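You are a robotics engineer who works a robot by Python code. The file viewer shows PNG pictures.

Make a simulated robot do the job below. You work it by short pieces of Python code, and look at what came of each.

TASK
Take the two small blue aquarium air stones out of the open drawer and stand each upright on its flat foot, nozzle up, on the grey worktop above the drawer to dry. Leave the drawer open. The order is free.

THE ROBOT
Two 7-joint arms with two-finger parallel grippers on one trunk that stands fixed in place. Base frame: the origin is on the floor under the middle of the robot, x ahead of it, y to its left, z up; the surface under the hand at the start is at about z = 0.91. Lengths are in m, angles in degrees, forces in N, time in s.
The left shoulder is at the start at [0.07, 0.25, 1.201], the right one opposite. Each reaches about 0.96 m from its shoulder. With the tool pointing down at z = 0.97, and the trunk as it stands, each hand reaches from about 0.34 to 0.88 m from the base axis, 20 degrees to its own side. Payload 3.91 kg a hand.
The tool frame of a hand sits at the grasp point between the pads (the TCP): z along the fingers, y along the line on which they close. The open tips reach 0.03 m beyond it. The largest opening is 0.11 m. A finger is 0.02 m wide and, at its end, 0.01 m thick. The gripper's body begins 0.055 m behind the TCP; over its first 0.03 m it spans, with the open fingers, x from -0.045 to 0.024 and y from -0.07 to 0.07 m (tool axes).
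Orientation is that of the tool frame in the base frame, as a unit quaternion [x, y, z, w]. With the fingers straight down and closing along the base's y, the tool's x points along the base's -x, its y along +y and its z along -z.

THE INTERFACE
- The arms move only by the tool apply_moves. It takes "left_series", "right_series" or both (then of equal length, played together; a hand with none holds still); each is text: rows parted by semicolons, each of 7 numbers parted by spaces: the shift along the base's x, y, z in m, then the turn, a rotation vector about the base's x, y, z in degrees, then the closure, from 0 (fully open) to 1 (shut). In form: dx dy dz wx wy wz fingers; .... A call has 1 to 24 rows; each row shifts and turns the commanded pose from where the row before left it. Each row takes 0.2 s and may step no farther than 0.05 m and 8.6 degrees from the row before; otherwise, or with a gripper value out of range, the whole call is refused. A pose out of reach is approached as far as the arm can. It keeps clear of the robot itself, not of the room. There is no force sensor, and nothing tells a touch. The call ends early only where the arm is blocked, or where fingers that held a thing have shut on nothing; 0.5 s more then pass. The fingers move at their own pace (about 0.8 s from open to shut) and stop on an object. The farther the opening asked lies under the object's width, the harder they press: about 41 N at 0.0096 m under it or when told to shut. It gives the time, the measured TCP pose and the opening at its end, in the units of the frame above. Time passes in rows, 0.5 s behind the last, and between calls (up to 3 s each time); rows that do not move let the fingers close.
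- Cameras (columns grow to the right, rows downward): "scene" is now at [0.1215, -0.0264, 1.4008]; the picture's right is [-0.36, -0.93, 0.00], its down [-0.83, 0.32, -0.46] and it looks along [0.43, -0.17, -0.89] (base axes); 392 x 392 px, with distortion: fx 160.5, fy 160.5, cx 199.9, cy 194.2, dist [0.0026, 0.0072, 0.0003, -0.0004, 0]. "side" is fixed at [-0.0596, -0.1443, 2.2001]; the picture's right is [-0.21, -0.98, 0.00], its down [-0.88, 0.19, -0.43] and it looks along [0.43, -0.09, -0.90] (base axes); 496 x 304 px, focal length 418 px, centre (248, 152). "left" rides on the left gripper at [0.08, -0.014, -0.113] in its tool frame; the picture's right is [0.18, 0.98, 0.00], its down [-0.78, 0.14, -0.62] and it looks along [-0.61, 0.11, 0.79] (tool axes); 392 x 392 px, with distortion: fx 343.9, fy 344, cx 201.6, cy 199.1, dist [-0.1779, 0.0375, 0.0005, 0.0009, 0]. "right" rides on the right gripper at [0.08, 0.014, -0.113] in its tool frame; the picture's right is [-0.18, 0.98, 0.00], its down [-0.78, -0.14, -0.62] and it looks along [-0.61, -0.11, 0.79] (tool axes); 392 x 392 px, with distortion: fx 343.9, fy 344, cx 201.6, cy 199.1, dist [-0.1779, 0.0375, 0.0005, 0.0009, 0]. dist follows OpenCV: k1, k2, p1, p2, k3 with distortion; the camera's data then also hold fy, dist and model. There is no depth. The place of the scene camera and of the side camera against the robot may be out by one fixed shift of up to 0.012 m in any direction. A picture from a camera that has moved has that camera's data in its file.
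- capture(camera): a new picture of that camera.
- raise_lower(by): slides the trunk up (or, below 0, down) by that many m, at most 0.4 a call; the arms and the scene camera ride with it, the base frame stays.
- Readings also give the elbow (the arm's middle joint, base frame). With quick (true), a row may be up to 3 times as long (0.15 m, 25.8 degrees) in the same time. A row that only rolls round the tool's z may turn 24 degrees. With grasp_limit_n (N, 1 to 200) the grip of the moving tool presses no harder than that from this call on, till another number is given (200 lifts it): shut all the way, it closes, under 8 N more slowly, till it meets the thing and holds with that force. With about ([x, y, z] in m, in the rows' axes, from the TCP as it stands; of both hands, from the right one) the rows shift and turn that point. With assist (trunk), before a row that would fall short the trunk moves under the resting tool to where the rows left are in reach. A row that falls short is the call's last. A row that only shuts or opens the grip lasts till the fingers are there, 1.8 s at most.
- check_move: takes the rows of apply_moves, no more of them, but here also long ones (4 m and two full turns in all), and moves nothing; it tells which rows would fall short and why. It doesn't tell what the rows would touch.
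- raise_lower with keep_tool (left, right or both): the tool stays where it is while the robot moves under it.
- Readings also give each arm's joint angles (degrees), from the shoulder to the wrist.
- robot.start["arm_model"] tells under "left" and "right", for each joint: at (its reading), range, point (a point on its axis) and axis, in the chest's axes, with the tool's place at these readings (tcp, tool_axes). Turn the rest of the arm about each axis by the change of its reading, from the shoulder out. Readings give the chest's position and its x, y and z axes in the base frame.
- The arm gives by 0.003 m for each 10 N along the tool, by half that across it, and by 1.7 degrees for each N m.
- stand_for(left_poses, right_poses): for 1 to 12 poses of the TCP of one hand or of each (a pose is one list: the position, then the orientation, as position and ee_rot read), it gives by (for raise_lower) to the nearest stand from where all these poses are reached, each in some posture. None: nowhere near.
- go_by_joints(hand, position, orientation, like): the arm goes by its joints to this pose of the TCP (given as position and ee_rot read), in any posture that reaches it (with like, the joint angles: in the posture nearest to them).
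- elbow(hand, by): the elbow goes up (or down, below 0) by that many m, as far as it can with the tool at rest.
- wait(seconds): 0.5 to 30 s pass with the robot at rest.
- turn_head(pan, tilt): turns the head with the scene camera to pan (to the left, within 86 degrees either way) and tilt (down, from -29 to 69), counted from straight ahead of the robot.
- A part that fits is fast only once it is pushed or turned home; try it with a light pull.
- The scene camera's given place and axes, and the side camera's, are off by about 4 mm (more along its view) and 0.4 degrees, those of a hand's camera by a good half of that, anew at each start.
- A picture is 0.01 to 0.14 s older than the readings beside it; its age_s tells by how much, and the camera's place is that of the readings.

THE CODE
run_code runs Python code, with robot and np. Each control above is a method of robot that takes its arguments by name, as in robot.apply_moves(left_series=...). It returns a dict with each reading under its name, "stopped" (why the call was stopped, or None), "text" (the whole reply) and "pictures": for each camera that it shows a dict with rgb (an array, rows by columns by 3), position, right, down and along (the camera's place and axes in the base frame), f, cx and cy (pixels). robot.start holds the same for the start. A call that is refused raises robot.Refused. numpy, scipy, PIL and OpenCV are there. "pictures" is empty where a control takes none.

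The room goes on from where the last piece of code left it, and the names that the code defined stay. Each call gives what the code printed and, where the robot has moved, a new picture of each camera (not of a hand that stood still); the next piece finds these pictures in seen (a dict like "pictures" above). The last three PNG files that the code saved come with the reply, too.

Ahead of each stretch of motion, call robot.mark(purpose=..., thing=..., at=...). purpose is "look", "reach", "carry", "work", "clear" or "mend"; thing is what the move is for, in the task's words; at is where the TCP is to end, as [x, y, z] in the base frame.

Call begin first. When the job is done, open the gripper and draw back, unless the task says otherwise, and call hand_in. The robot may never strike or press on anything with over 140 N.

Request:
begin()

```text
The code runs in /workdir/runs/start0.
time: 0.0
left_position: [0.6428, 0.1288, 1.1227]
left_ee_rot: [-0.001, 1.0, 0.001, -0.001]
left_width: 0.1099
left_joint angles: [95.6, 28.9, -81.2, 85.9, -86.0, 101.7, -122.2]
left_elbow: [0.4269, 0.426, 1.2388]
right_position: [0.5854, -0.3716, 1.1021]
right_ee_rot: [0.0, 1.0, 0.0, -0.001]
right_width: 0.1099
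right_joint angles: [73.2, 54.9, -52.3, 98.7, -96.7, 114.6, -140.9]
right_elbow: [0.306, -0.5671, 1.1433]
trunk travel left (down, up): [-0.636, 0.304]
chest position: [0.0047, -0.0012, 1.2012]
chest axes: [[1.0, 0.0, -0.0043], [0.0, 1.0, 0.0008], [0.0043, -0.0008, 1.0]]
head pan, tilt: [-21.1, 62.2]
at 0 s; pictures: scene, right, left, side
```

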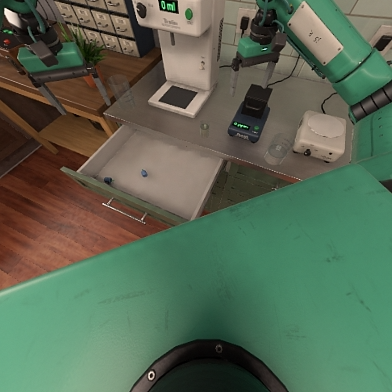

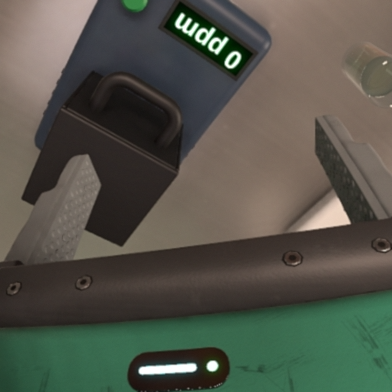

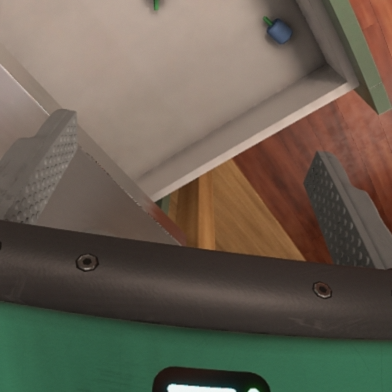

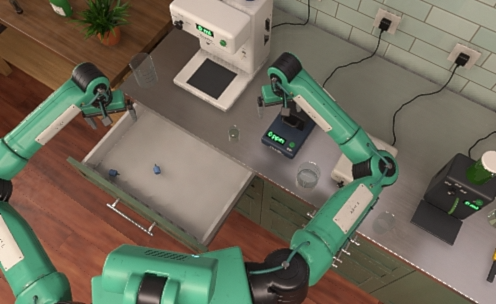

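```python
import cv2
from PIL import Image
S=robot.start
print(S.keys())
for k,p in S['pictures'].items():
    print(k,{a:(b if a!='rgb' else b.shape) for a,b in p.items()})
print(S['arm_model'])
def zoom(p,box,s,name):
    im=Image.fromarray(p['rgb']).crop(box)
    im=im.resize((int(im.width*s),int(im.height*s)),Image.BICUBIC); im.save(name)
P=S['pictures']
zoom(P['scene'],(50,60,310,260),4,'a.png')
zoom(P['side'],(50,30,330,270),4,'b.png')
zoom(P['left'],(0,0,392,392),2.5,'c.png')
```

```text
dict_keys(['stopped', 'text', 'time', 'left_position', 'left_ee_rot', 'left_width', 'left_joint angles', 'left_elbow', 'right_position', 'right_ee_rot', 'right_width', 'right_joint angles', 'right_elbow', 'trunk travel left (down, up)', 'chest position', 'chest axes', 'head pan, tilt', 'pictures', 'arm_model'])
scene {'position': array([ 0.1215, -0.0264,  1.4008]), 'right': array([-3.596e-01, -9.331e-01,  8.000e-04]), 'down': array([-0.8273,  0.3185, -0.4627]), 'along': array([ 0.4315, -0.167 , -0.8865]), 'f': 160.5, 'cx': 199.9, 'cy': 194.2, 'fy': 160.5, 'dist': array([ 0.0026,  0.0072,  0.0003, -0.0004,  0.    ]), 'model': 'radial', 'age_s': 0.032, 'rgb': (392, 392, 3)}
right {'position': array([ 0.5056, -0.3573,  1.2145]), 'right': array([0.1788, 0.9839, 0.0013]), 'down': array([ 0.7757, -0.1418,  0.6151]), 'along': array([ 0.6054, -0.1089, -0.7885]), 'f': 343.9, 'cx': 201.6, 'cy': 199.1, 'fy': 344.0, 'dist': array([-0.1779,  0.0375,  0.0005,  0.0009,  0.    ]), 'model': 'radial', 'age_s': 0.028, 'rgb': (392, 392, 3)}
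left {'position': array([0.5624, 0.1144, 1.2363]), 'right': array([-0.1783,  0.984 ,  0.0018]), 'down': array([0.7767, 0.1396, 0.6142]), 'along': array([ 0.6041,  0.111 , -0.7891]), 'f': 343.9, 'cx': 201.6, 'cy': 199.1, 'fy': 344.0, 'dist': array([-0.1779,  0.0375,  0.0005,  0.0009,  0.    ]), 'model': 'radial', 'age_s': 0.042, 'rgb': (392, 392, 3)}
side {'position': array([-0.0596, -0.1443,  2.2001]), 'right': array([-0.2059, -0.9786,  0.    ]), 'down': array([-0.8812,  0.1854, -0.4348]), 'along': array([ 0.4255, -0.0895, -0.9005]), 'f': 417.6, 'cx': 248.0, 'cy': 152.0, 'age_s': 0.095, 'rgb': (304, 496, 3)}
{'left': {'at': [95.61, 28.95, -81.21, 85.93, -85.99, 101.7, -122.23], 'range': [[-66.0, 170.0], [-23.0, 147.0], [-147.0, 147.0], [2.0, 144.0], [-164.0, 164.0], [-115.0, 115.0], [-172.0, 172.0]], 'point': [[0.0649, 0.1754, 0.0005], [0.0649, 0.251, 0.0004], [0.1693, 0.3091, 0.0111], [0.4223, 0.4273, 0.04], [0.5007, 0.3402, 0.066], [0.6317, 0.1318, 0.1182], [0.6321, 0.1318, 0.0632]], 'axis': [[0.0, -1.0, 0.0008], [-0.1021, 0.0008, 0.9948], [-0.8705, -0.4841, -0.0889], [0.1744, -0.1345, -0.9754], [-0.5208, 0.8281, -0.2073], [0.8458, 0.5335, 0.006], [-0.0075, 0.0007, 1.0]], 'slides': [False, False, False, False, False, False, False], 'tcp': [0.6331, 0.1317, -0.0718], 'tool_axes': [[-1.0, -0.0001, -0.0075], [-0.0001, 1.0, -0.0007], [0.0075, -0.0007, -1.0]]}, 'right': {'at': [73.22, 54.87, -52.34, 98.68, -96.72, 114.61, -140.89], 'range': [[-66.0, 170.0], [-23.0, 147.0], [-147.0, 147.0], [2.0, 144.0], [-164.0, 164.0], [-115.0, 115.0], [-172.0, 172.0]], 'point': [[0.0649, -0.1734, 0.0008], [0.0649, -0.249, 0.0008], [0.1311, -0.3472, -0.0187], [0.3014, -0.5671, -0.0564], [0.3978, -0.5139, -0.0085], [0.5745, -0.3695, 0.0974], [0.5749, -0.3696, 0.0424]], 'axis': [[0.0, -1.0, 0.0008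], [-0.2846, -0.0008, -0.9587], [0.5516, -0.818, -0.1631], [-0.2538, -0.3508, 0.9014], [0.7022, 0.574, 0.4212], [-0.6309, 0.7758, -0.0055], [0.0075, -0.001, -1.0]], 'slides': [False, False, False, False, False, False, False], 'tcp': [0.5759, -0.3697, -0.0926], 'tool_axes': [[-1.0, -0.0002, -0.0075], [-0.0002, 1.0, -0.001], [0.0075, -0.001, -1.0]]}}
at 0 s; pictures: a.png, b.png, c.png
```

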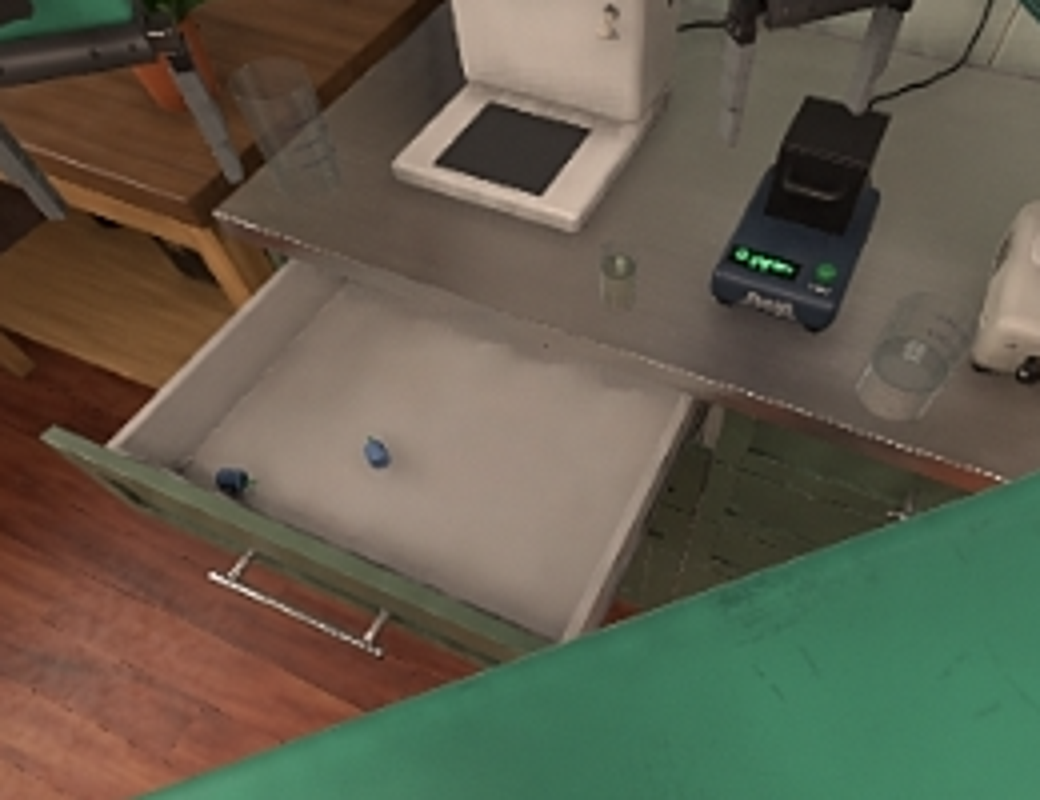

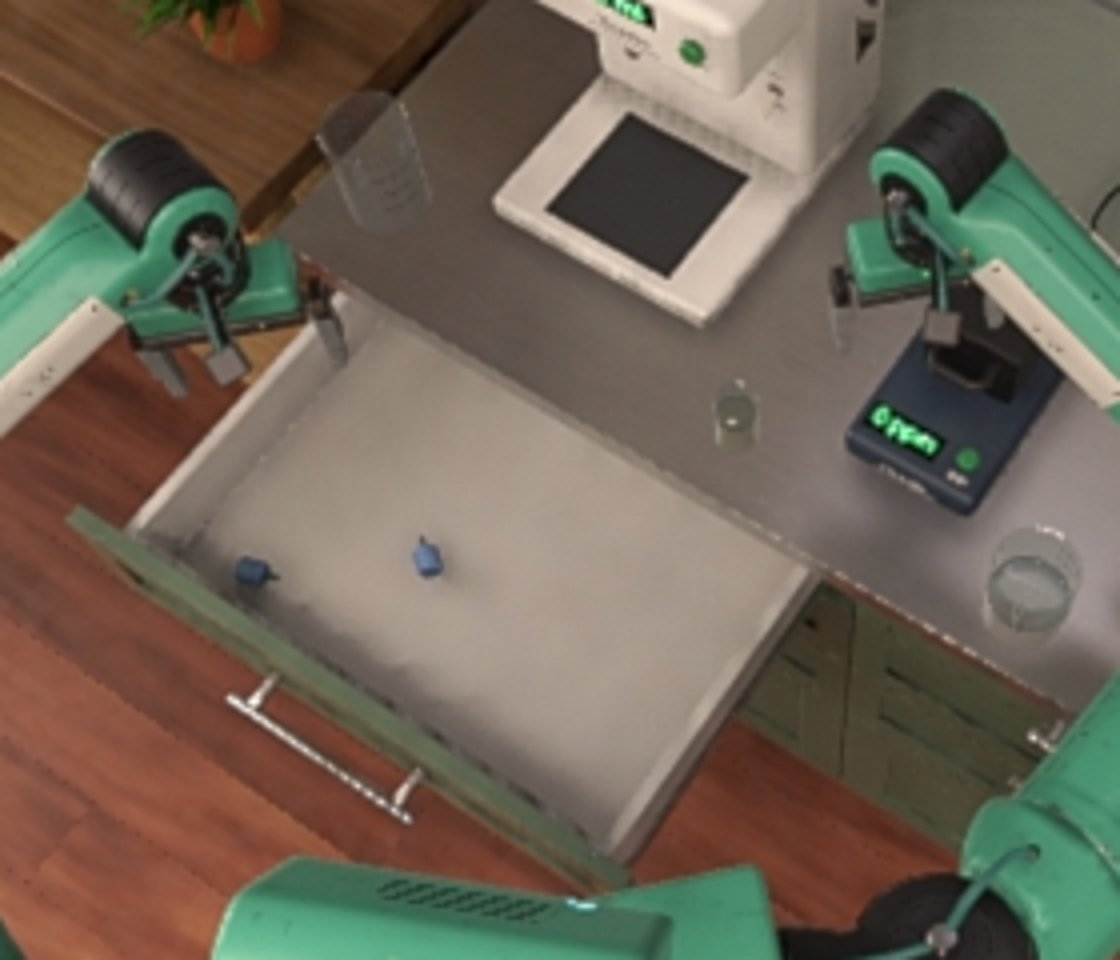

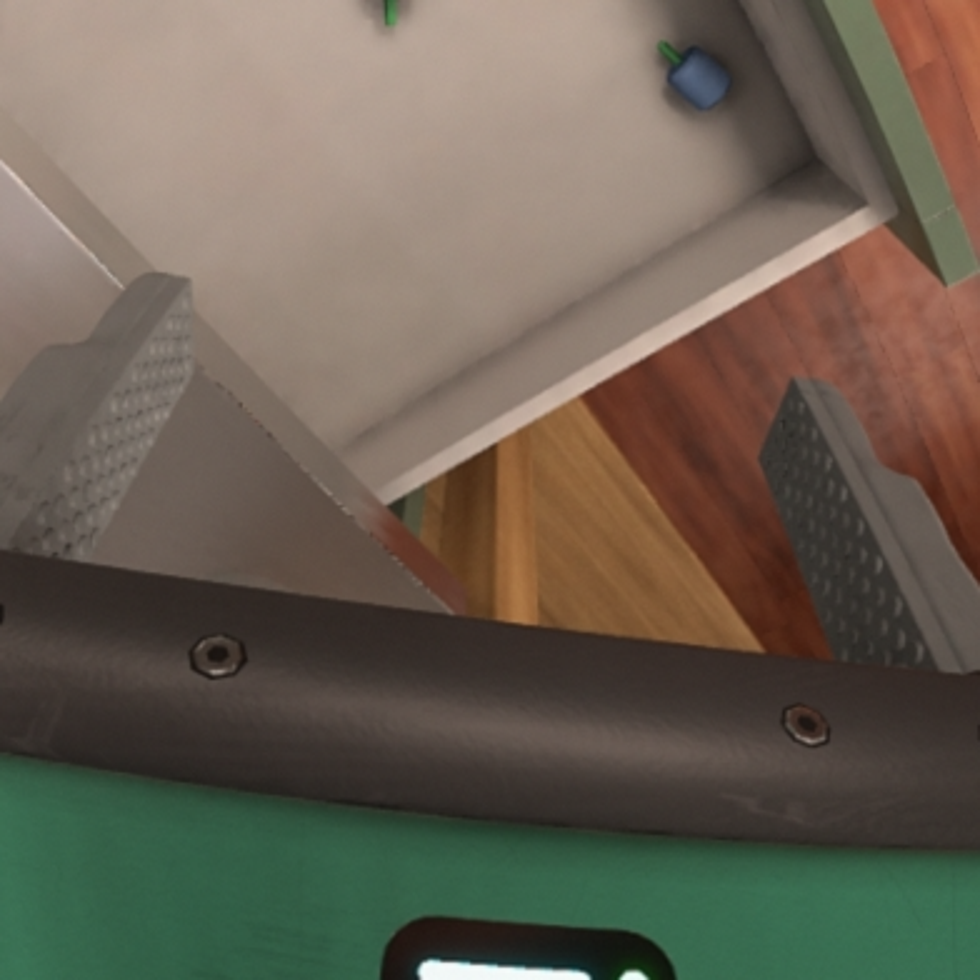

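```python
from scipy.spatial.transform import Rotation as R
from scipy.optimize import least_squares
np.set_printoptions(precision=4,suppress=True)
def KD(p):
    return np.array([[p['f'],0,p['cx']],[0,p.get('fy',p['f']),p['cy']],[0,0,1.]]), np.array(p.get('dist',np.zeros(5)),float)
def Rm(p):
    M=np.array([p['right'],p['down'],p['along']]); u,s,v=np.linalg.svd(M); return u@v
def ray(p,uv):
    K,D=KD(p); n=cv2.undistortPointsIter(np.array([[uv]],float),K,D,None,None,(3,50,1e-9))[0,0]
    d=Rm(p).T@np.array([n[0],n[1],1]); return np.array(p['position']),d/np.linalg.norm(d)
def proj(p,X):
    K,D=KD(p); X=np.atleast_2d(np.array(X,float)); Xc=(X-p['position'])@Rm(p).T
    return cv2.projectPoints(Xc,np.zeros(3),np.zeros(3),K,D)[0][:,0]
def onz(p,uv,z):
    o,d=ray(p,uv); return o+d*(z-o[2])/d[2]
def tri(obs):
    A=np.zeros((3,3));b=np.zeros(3)
    for p,uv in obs:
        o,d=ray(p,uv); M=np.eye(3)-np.outer(d,d);A+=M;b+=M@o
    X=np.linalg.solve(A,b); return X,[proj(p,X)[0]-uv for p,uv in obs]
def avg(cam,n=6):
    ps=[robot.capture(camera=cam)['pictures'][cam] for i in range(n)]
    p=dict(ps[-1]); p['rgb']=np.mean([q['rgb'].astype(float) for q in ps],0).round().astype(np.uint8); return p
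def zoom(p,box,s,name,gam=1,pts=None):
    x0,y0,x1,y1=box
    a=p['rgb'][y0:y1,x0:x1]; a=(255*(a/255.)**gam).astype(np.uint8)
    a=cv2.resize(a,None,fx=s,fy=s,interpolation=cv2.INTER_CUBIC)
    st=10 if x1-x0<160 else 20
    for x in range((x0//st+1)*st,x1,st):
        X=int((x-x0+.5)*s); cv2.line(a,(X,0),(X,8),(255,255,0),1); cv2.putText(a,str(x),(X-12,20),0,.4,(255,255,0),1)
    for y in range((y0//st+1)*st,y1,st):
        Y=int((y-y0+.5)*s); cv2.line(a,(0,Y),(8,Y),(255,255,0),1); cv2.putText(a,str(y),(10,Y+4),0,.4,(255,255,0),1)
    if pts is not None:
        for u,v in pts: cv2.circle(a,(int((u-x0+.5)*s),int((v-y0+.5)*s)),2,(255,0,0),-1)
    Image.fromarray(a).save(name)
P0={c:avg(c) for c in ['scene','side','left','right']}
print(np.abs(P0['side']['rgb'].astype(float)-P['side']['rgb']).mean())
zoom(P0['scene'],(85,150,165,200),12,'a.png',.8)
zoom(P0['side'],(95,150,175,200),12,'b.png',.8)
zoom(P0['left'],(140,0,310,70),7,'c.png',.8)
```

```text
0.6360024936332768
at 0 s; pictures: a.png, b.png, c.png
```

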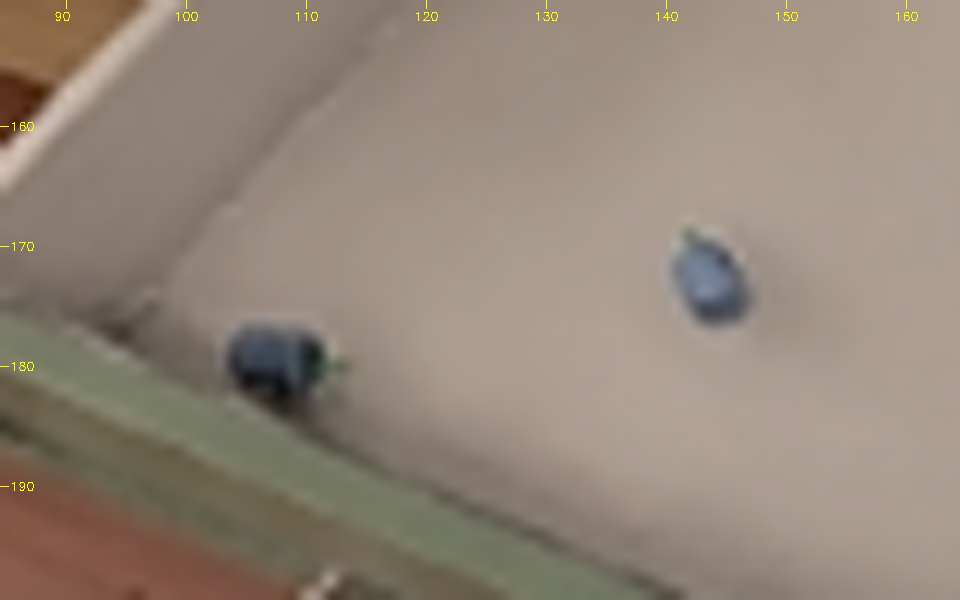

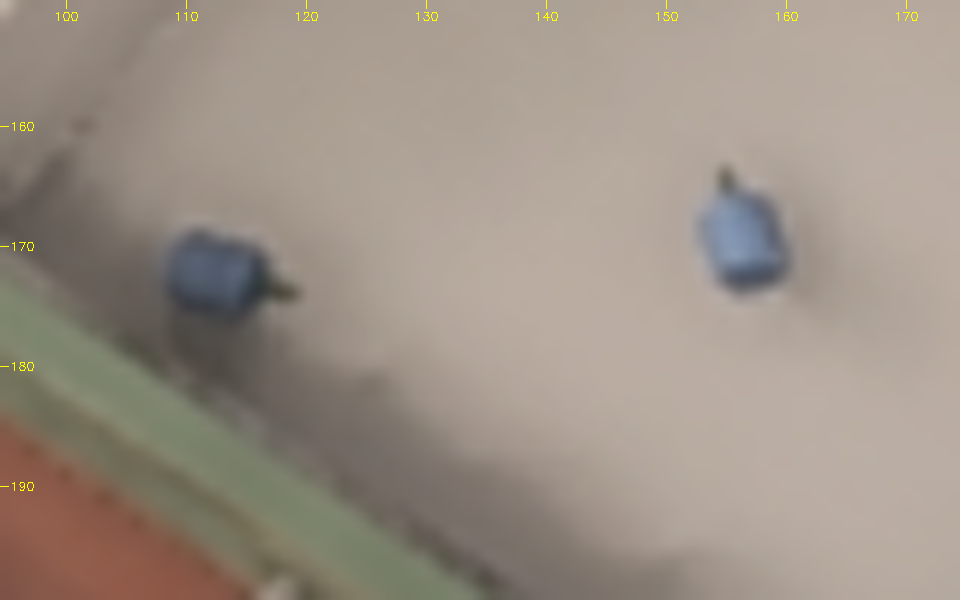

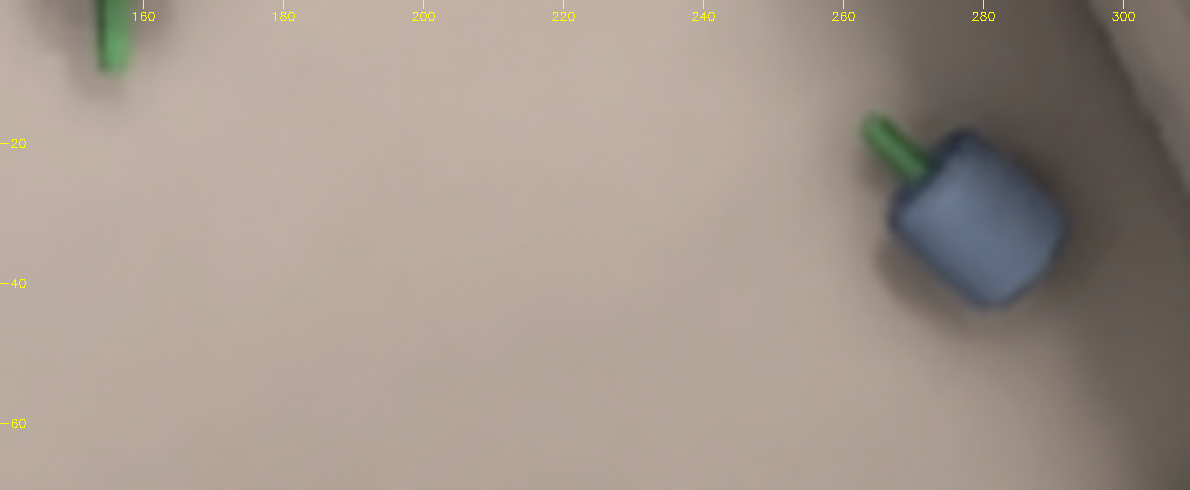

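```python
sc,sd,lf,rt=P0['scene'],P0['side'],P0['left'],P0['right']
print('A c',tri([(sc,(107.4,179.5)),(sd,(112.5,172.4)),(lf,(279.3,30.8))]))
print('A tip',tri([(sc,(113.3,180)),(sd,(119.3,174)),(lf,(263.7,16.7))]))
print('B tip',tri([(sc,(141.7,168.5)),(sd,(154.8,163.4)),(lf,(155.8,9.6))]))
print('B c',tri([(sc,(143.8,173)),(sd,(156.4,169.6))]))
zoom(sc,(50,100,150,200),10,'a.png',.8)
zoom(sd,(55,85,155,185),10,'b.png',.8)
zoom(lf,(100,0,392,260),4,'c.png',.8)
```

```text
A c (array([0.6242, 0.2168, 0.8036]), [array([-0.5482,  0.5604]), array([-0.5938, -0.6763]), array([-3.4179, -1.4308])])
A tip (array([0.6127, 0.1936, 0.8029]), [array([-0.6005,  0.6051]), array([-0.6768, -0.5646]), array([-4.092 , -1.1513])])
B tip (array([0.63  , 0.0653, 0.7992]), [array([-0.3784,  1.0634]), array([-1.147 , -0.4458]), array([-6.009 ,  0.4018])])
B c (array([0.5935, 0.0562, 0.8159]), [array([ 0.0402, -0.0078]), array([-0.0485,  0.0057])])
at 0 s; pictures: a.png, b.png, c.png
```

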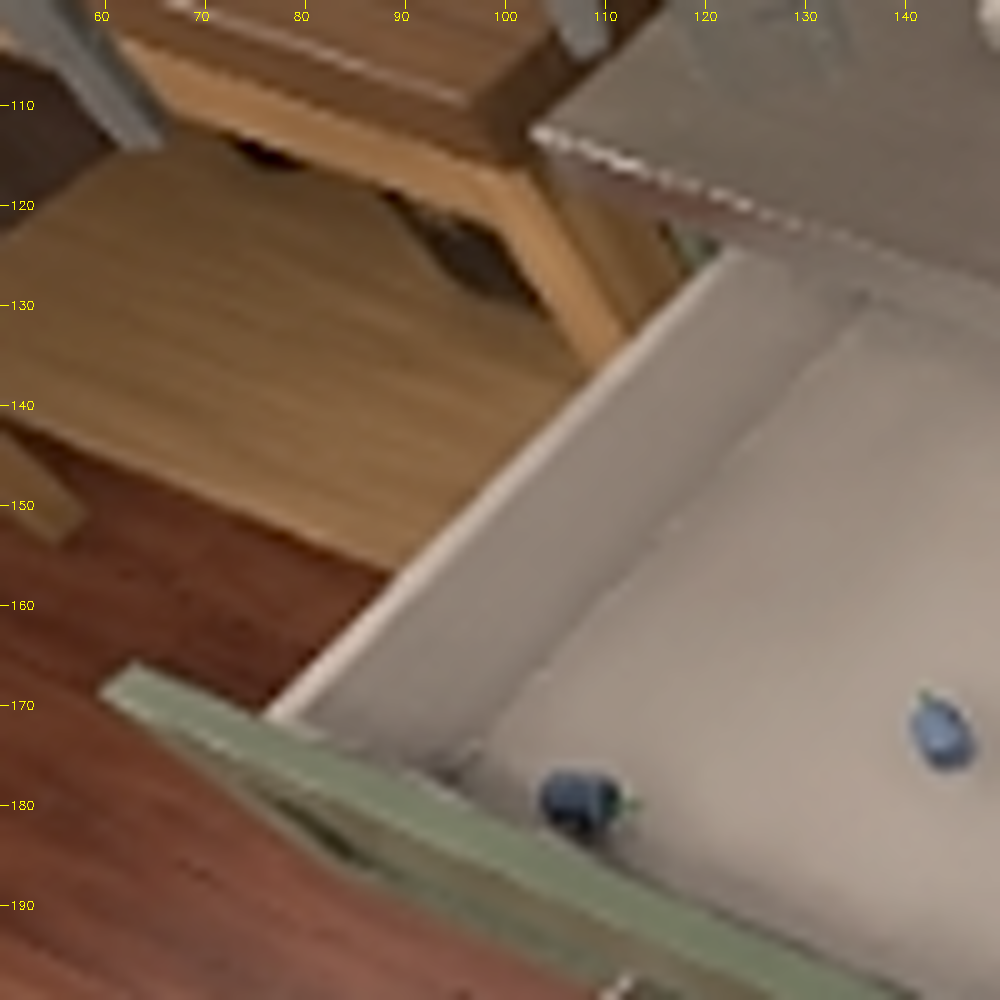

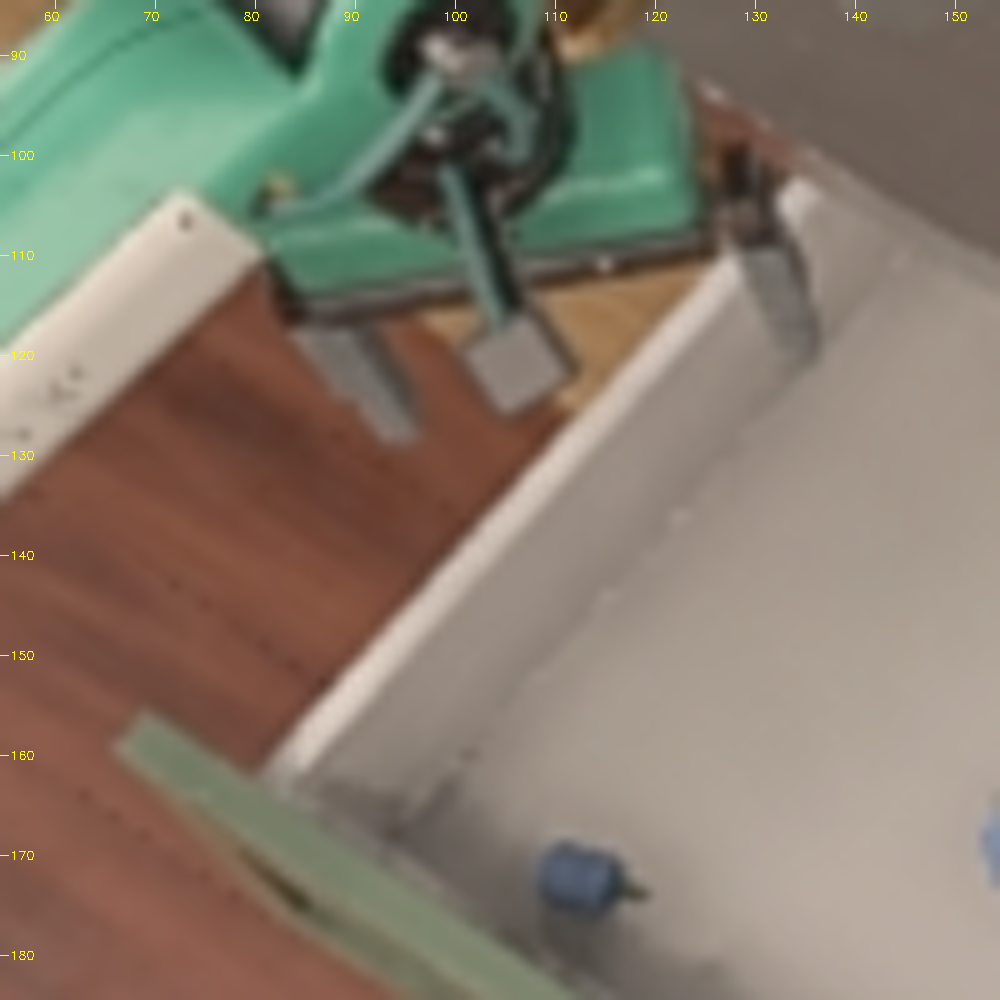

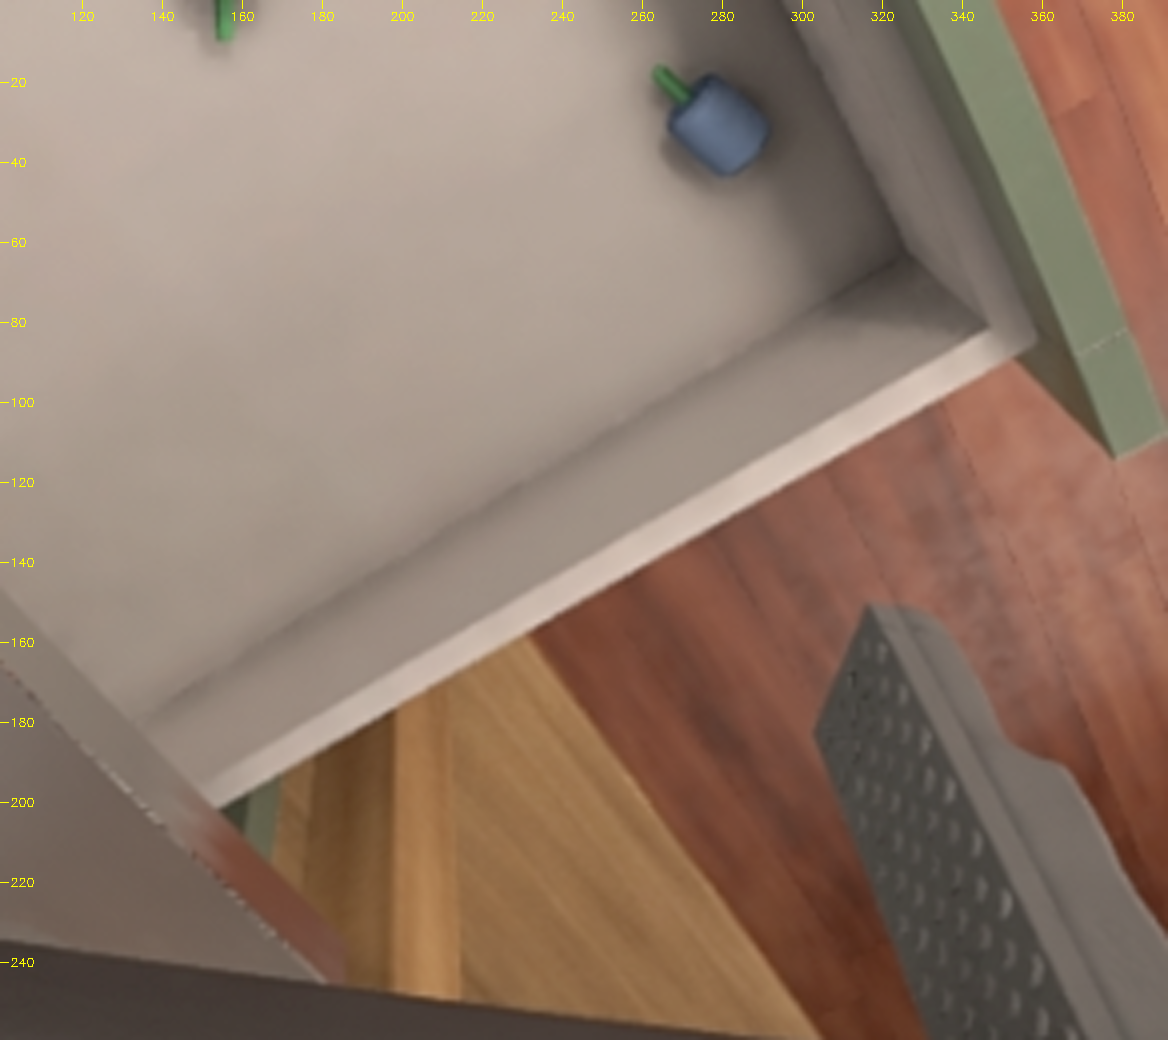

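```python
for n,o in {'front inner top':[(sc,(63,165.7)),(sd,(69,155.5)),(lf,(378.3,114.3))],
 'front outer top':[(sc,(59.3,168.5)),(sd,(65.7,159)),(lf,(391,108))],
 'floor corner':[(sc,(94,177.5)),(sd,(94,168)),(lf,(327,62.5))],
 'box top corner':[(sc,(78.5,171.5)),(sd,(84.5,162)),(lf,(347.5,81))]}.items(): print(n,tri(o))
zoom(sc,(95,70,255,170),7,'a.png',.8)
zoom(sd,(115,40,285,190),6,'b.png',.8)
zoom(rt,(0,0,392,392),2.5,'c.png',.8)
```

```text
front inner top (array([0.67  , 0.3303, 0.8994]), [array([-1.024 ,  0.4105]), array([ 0.6782, -0.4211]), array([-0.9357, -0.186 ])])
front outer top (array([0.659 , 0.3415, 0.9003]), [array([-0.7874,  0.484 ]), array([ 0.6109, -0.5924]), array([-0.3828, -0.3502])])
floor corner (array([0.646 , 0.2741, 0.8188]), [array([-3.3601,  0.6781]), array([ 0.2568, -0.3755]), array([-9.2169, -2.234 ])])
box top corner (array([0.6487, 0.2914, 0.8721]), [array([-0.6234,  0.0909]), array([-0.3618, -0.2438]), array([-2.5733, -1.4025])])
at 0 s; pictures: a.png, b.png, c.png
```

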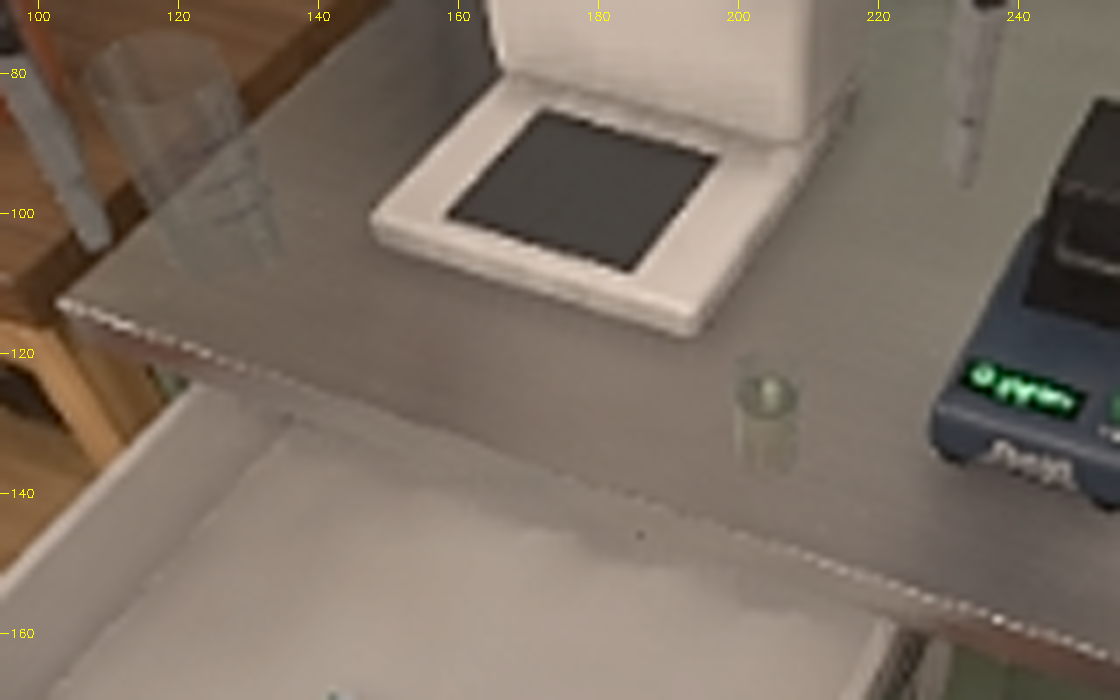

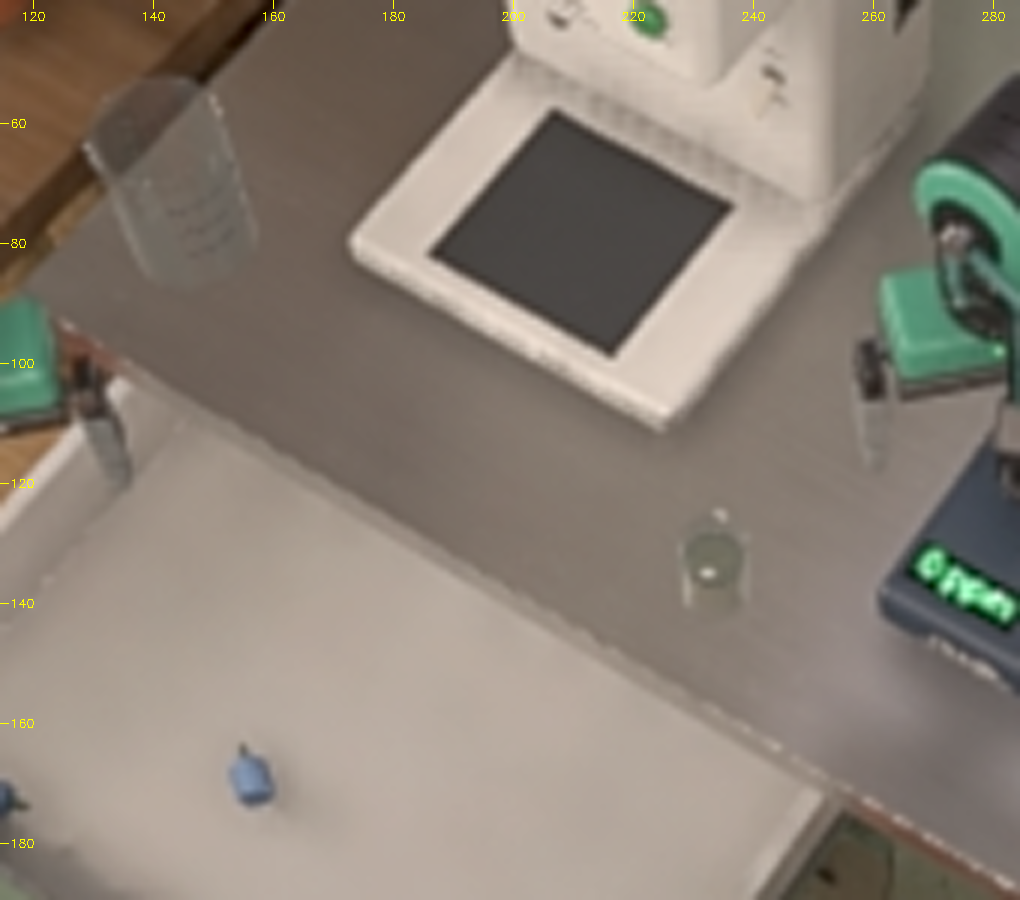

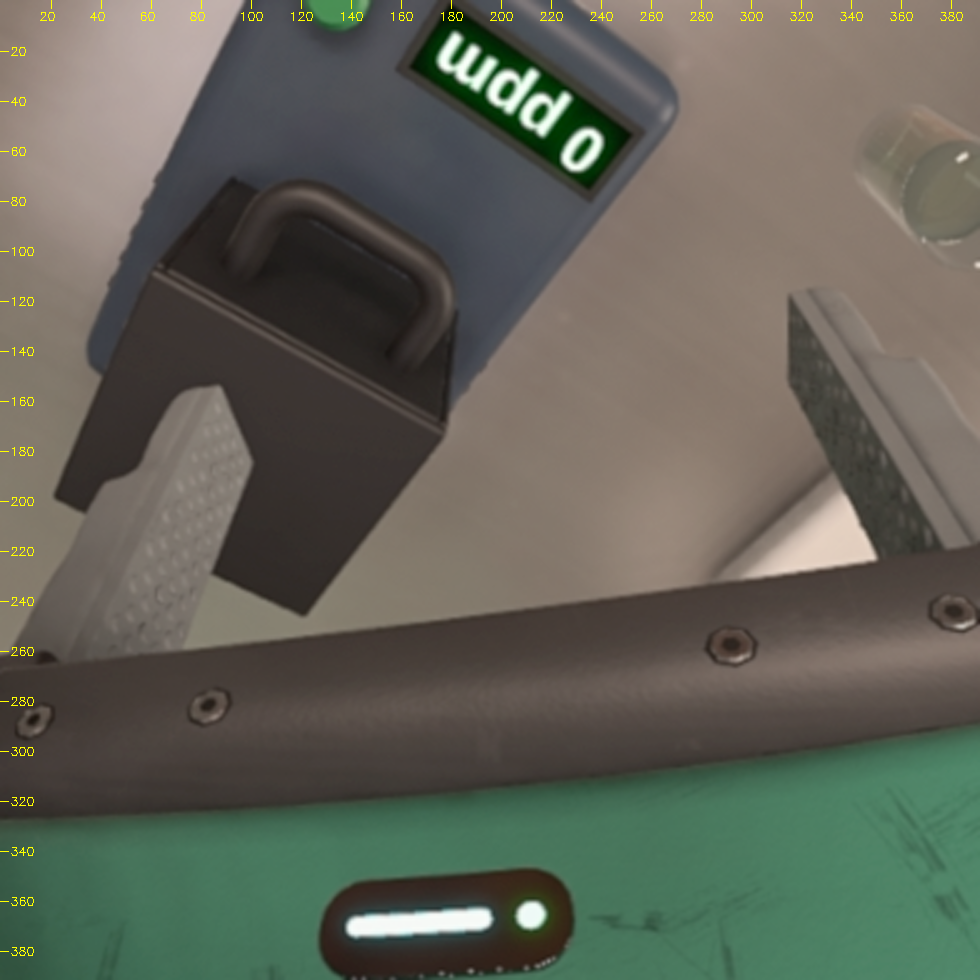

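```python
def topmap(p,z,name,xr=(0.2,1.1),yr=(-0.5,0.5),s=1000):
    xs=np.arange(xr[1],xr[0],-1/s); ys=np.arange(yr[1],yr[0],-1/s)
    X,Y=np.meshgrid(xs,ys,indexing='ij'); uv=proj(p,np.c_[X.ravel(),Y.ravel(),np.full(X.size,z)]).reshape(*X.shape,2).astype(np.float32)
    a=cv2.remap(p['rgb'],uv[...,0],uv[...,1],cv2.INTER_CUBIC)
    for x in np.arange(np.ceil(xr[0]*10)/10,xr[1],.1):
        r=int((xr[1]-x)*s); cv2.line(a,(0,r),(a.shape[1],r),(255,255,0),1); cv2.putText(a,'x%.1f'%x,(2,r-3),0,.45,(255,255,0),1)
    for y in np.arange(np.ceil(yr[0]*10)/10,yr[1],.1):
        c=int((yr[1]-y)*s); cv2.line(a,(c,0),(c,a.shape[0]),(255,255,0),1); cv2.putText(a,'y%.1f'%y,(c+2,14),0,.45,(255,255,0),1)
    Image.fromarray(a).save(name)
topmap(sd,.91,'a.png');topmap(sc,.91,'b.png')
for uv in [(103,112.5),(160,131.5),(237,158)]: print(onz(sc,uv,.91))
for uv in [(125,93.5),(200,138.3),(281,186.3)]: print(onz(sd,uv,.91))
for uv in [(101,166),(139,204),(180,244)]: print(onz(lf,uv,.91))
print('front',onz(sd,(69,155.5),.9),onz(sd,(207,249),.9),onz(lf,(378.3,114.3),.9),onz(lf,(329,0),.9))
print('floor',onz(lf,(327,62.5),.79),onz(lf,(295,0),.79),onz(lf,(145,174),.79))
print('boxtop',onz(lf,(347.5,81),.872),onz(lf,(152,195),.872))
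print(tri([(sc,(158.2,100.3)),(sd,(186,82))]),tri([(sc,(184.8,108.4)),(sd,(216.5,99))]))
```

```text
[0.9241 0.1482 0.91  ]
[ 0.708  -0.0679  0.91  ]
[ 0.4573 -0.3117  0.91  ]
[0.8771 0.1211 0.91  ]
[ 0.6363 -0.1197  0.91  ]
[ 0.4046 -0.3532  0.91  ]
[0.7855 0.0392 0.91  ]
[0.8332 0.0863 0.91  ]
[0.8925 0.1453 0.91  ]
front [0.6685 0.3324 0.9   ] [ 0.2533 -0.0799  0.9   ] [0.6698 0.3311 0.9   ] [0.5732 0.2347 0.9   ]
floor [0.6518 0.2983 0.79  ] [0.587  0.2332 0.79  ] [0.8708 0.0811 0.79  ]
boxtop [0.6495 0.295  0.872 ] [0.8462 0.0992 0.872 ]
(array([ 0.8479, -0.1069,  0.9563]), [array([0.0733, 0.0076]), array([-0.0887, -0.0113])]) (array([ 0.7564, -0.2017,  0.9529]), [array([0.1348, 0.0331]), array([-0.1614, -0.0499])])
at 0 s; pictures: a.png, b.png
```

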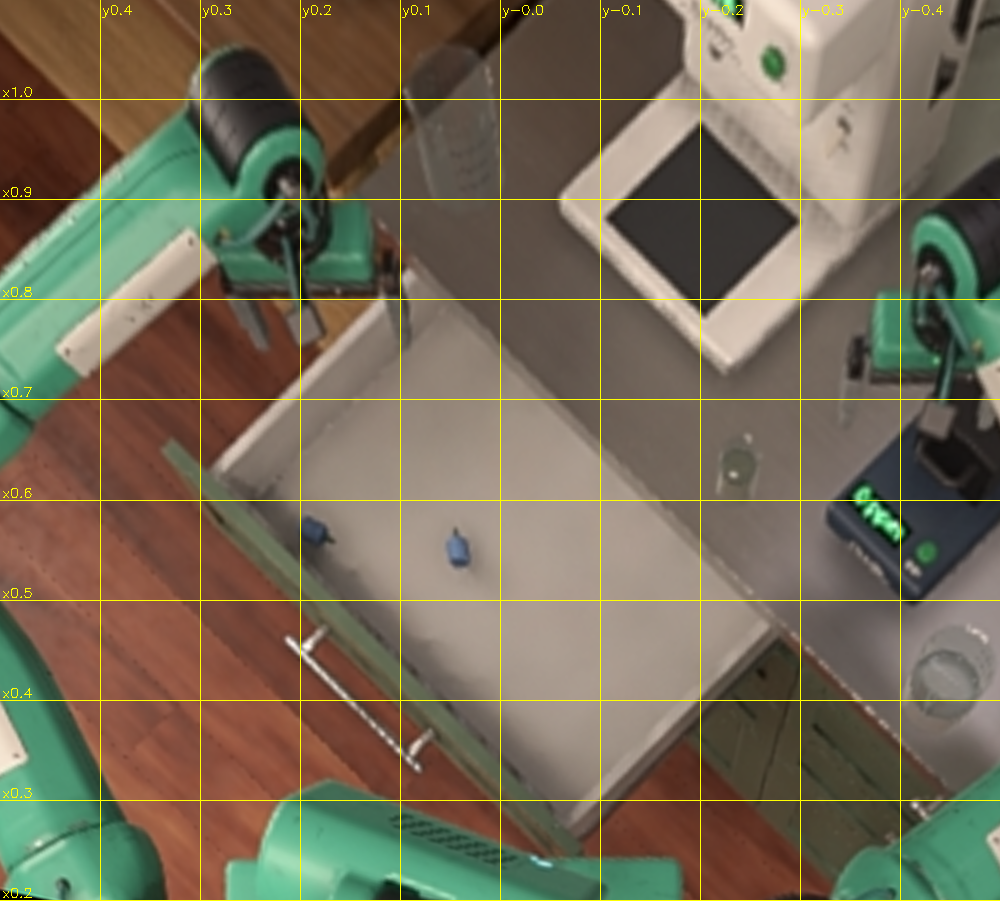

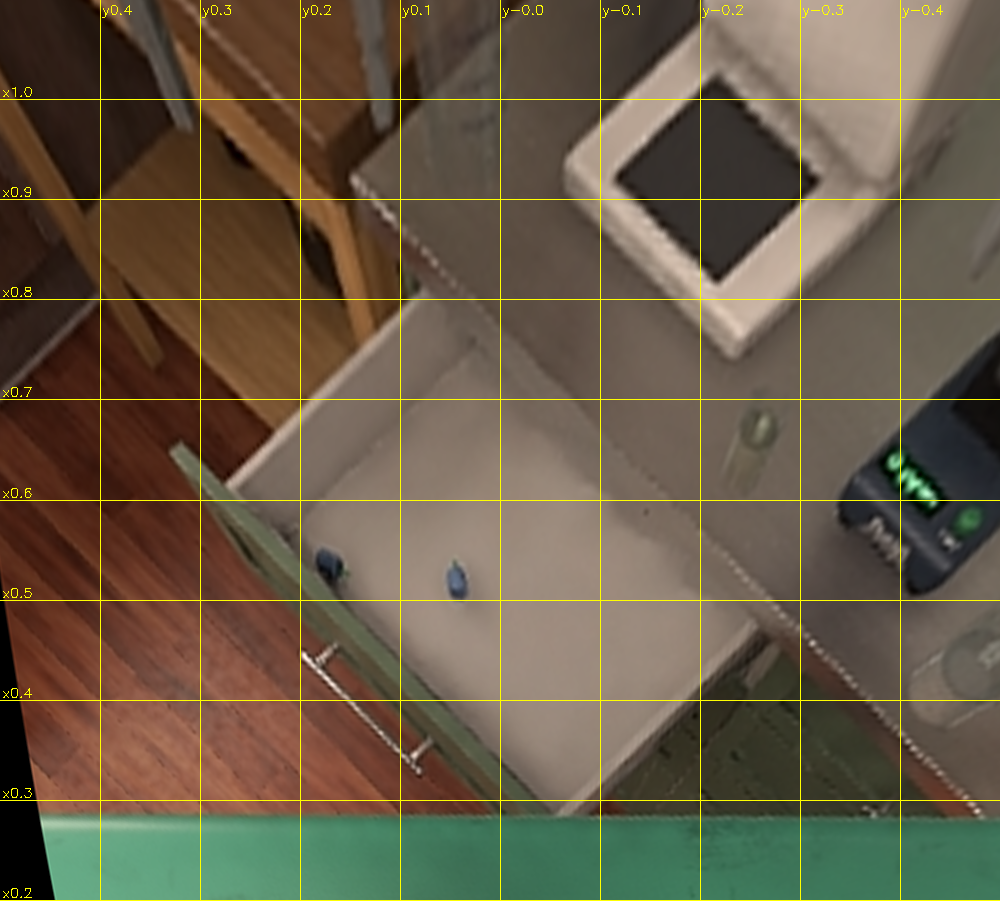

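```python
pL=np.array(S['left_position']);RL=R.from_quat(S['left_ee_rot']).as_matrix()
pR=np.array(S['right_position']);RR=R.from_quat(S['right_ee_rot']).as_matrix()
box=np.array([[x,y,z] for x in(-.045,.024) for y in(-.07,.07) for z in(-.055,-.085)]+[[x,y,.03] for x in(-.01,.01) for y in(-.065,-.055,.055,.065)]+[[.08,-.014,-.113]])
zoom(sc,(0,0,130,130),8,'a.png',.7,proj(sc,pL+box@RL.T))
zoom(sd,(60,55,150,140),12,'b.png',.7,proj(sd,pL+box@RL.T))
tips=np.array([[x,y,z] for x in(-.01,.01) for y in(-.065,-.055,.055,.065) for z in (.03,.02,.01,0)])
zoom(lf,(0,90,392,300),3.5,'c.png',.7,proj(lf,pL+tips@RL.T))
```

```text
at 0 s; pictures: a.png, b.png, c.png
```

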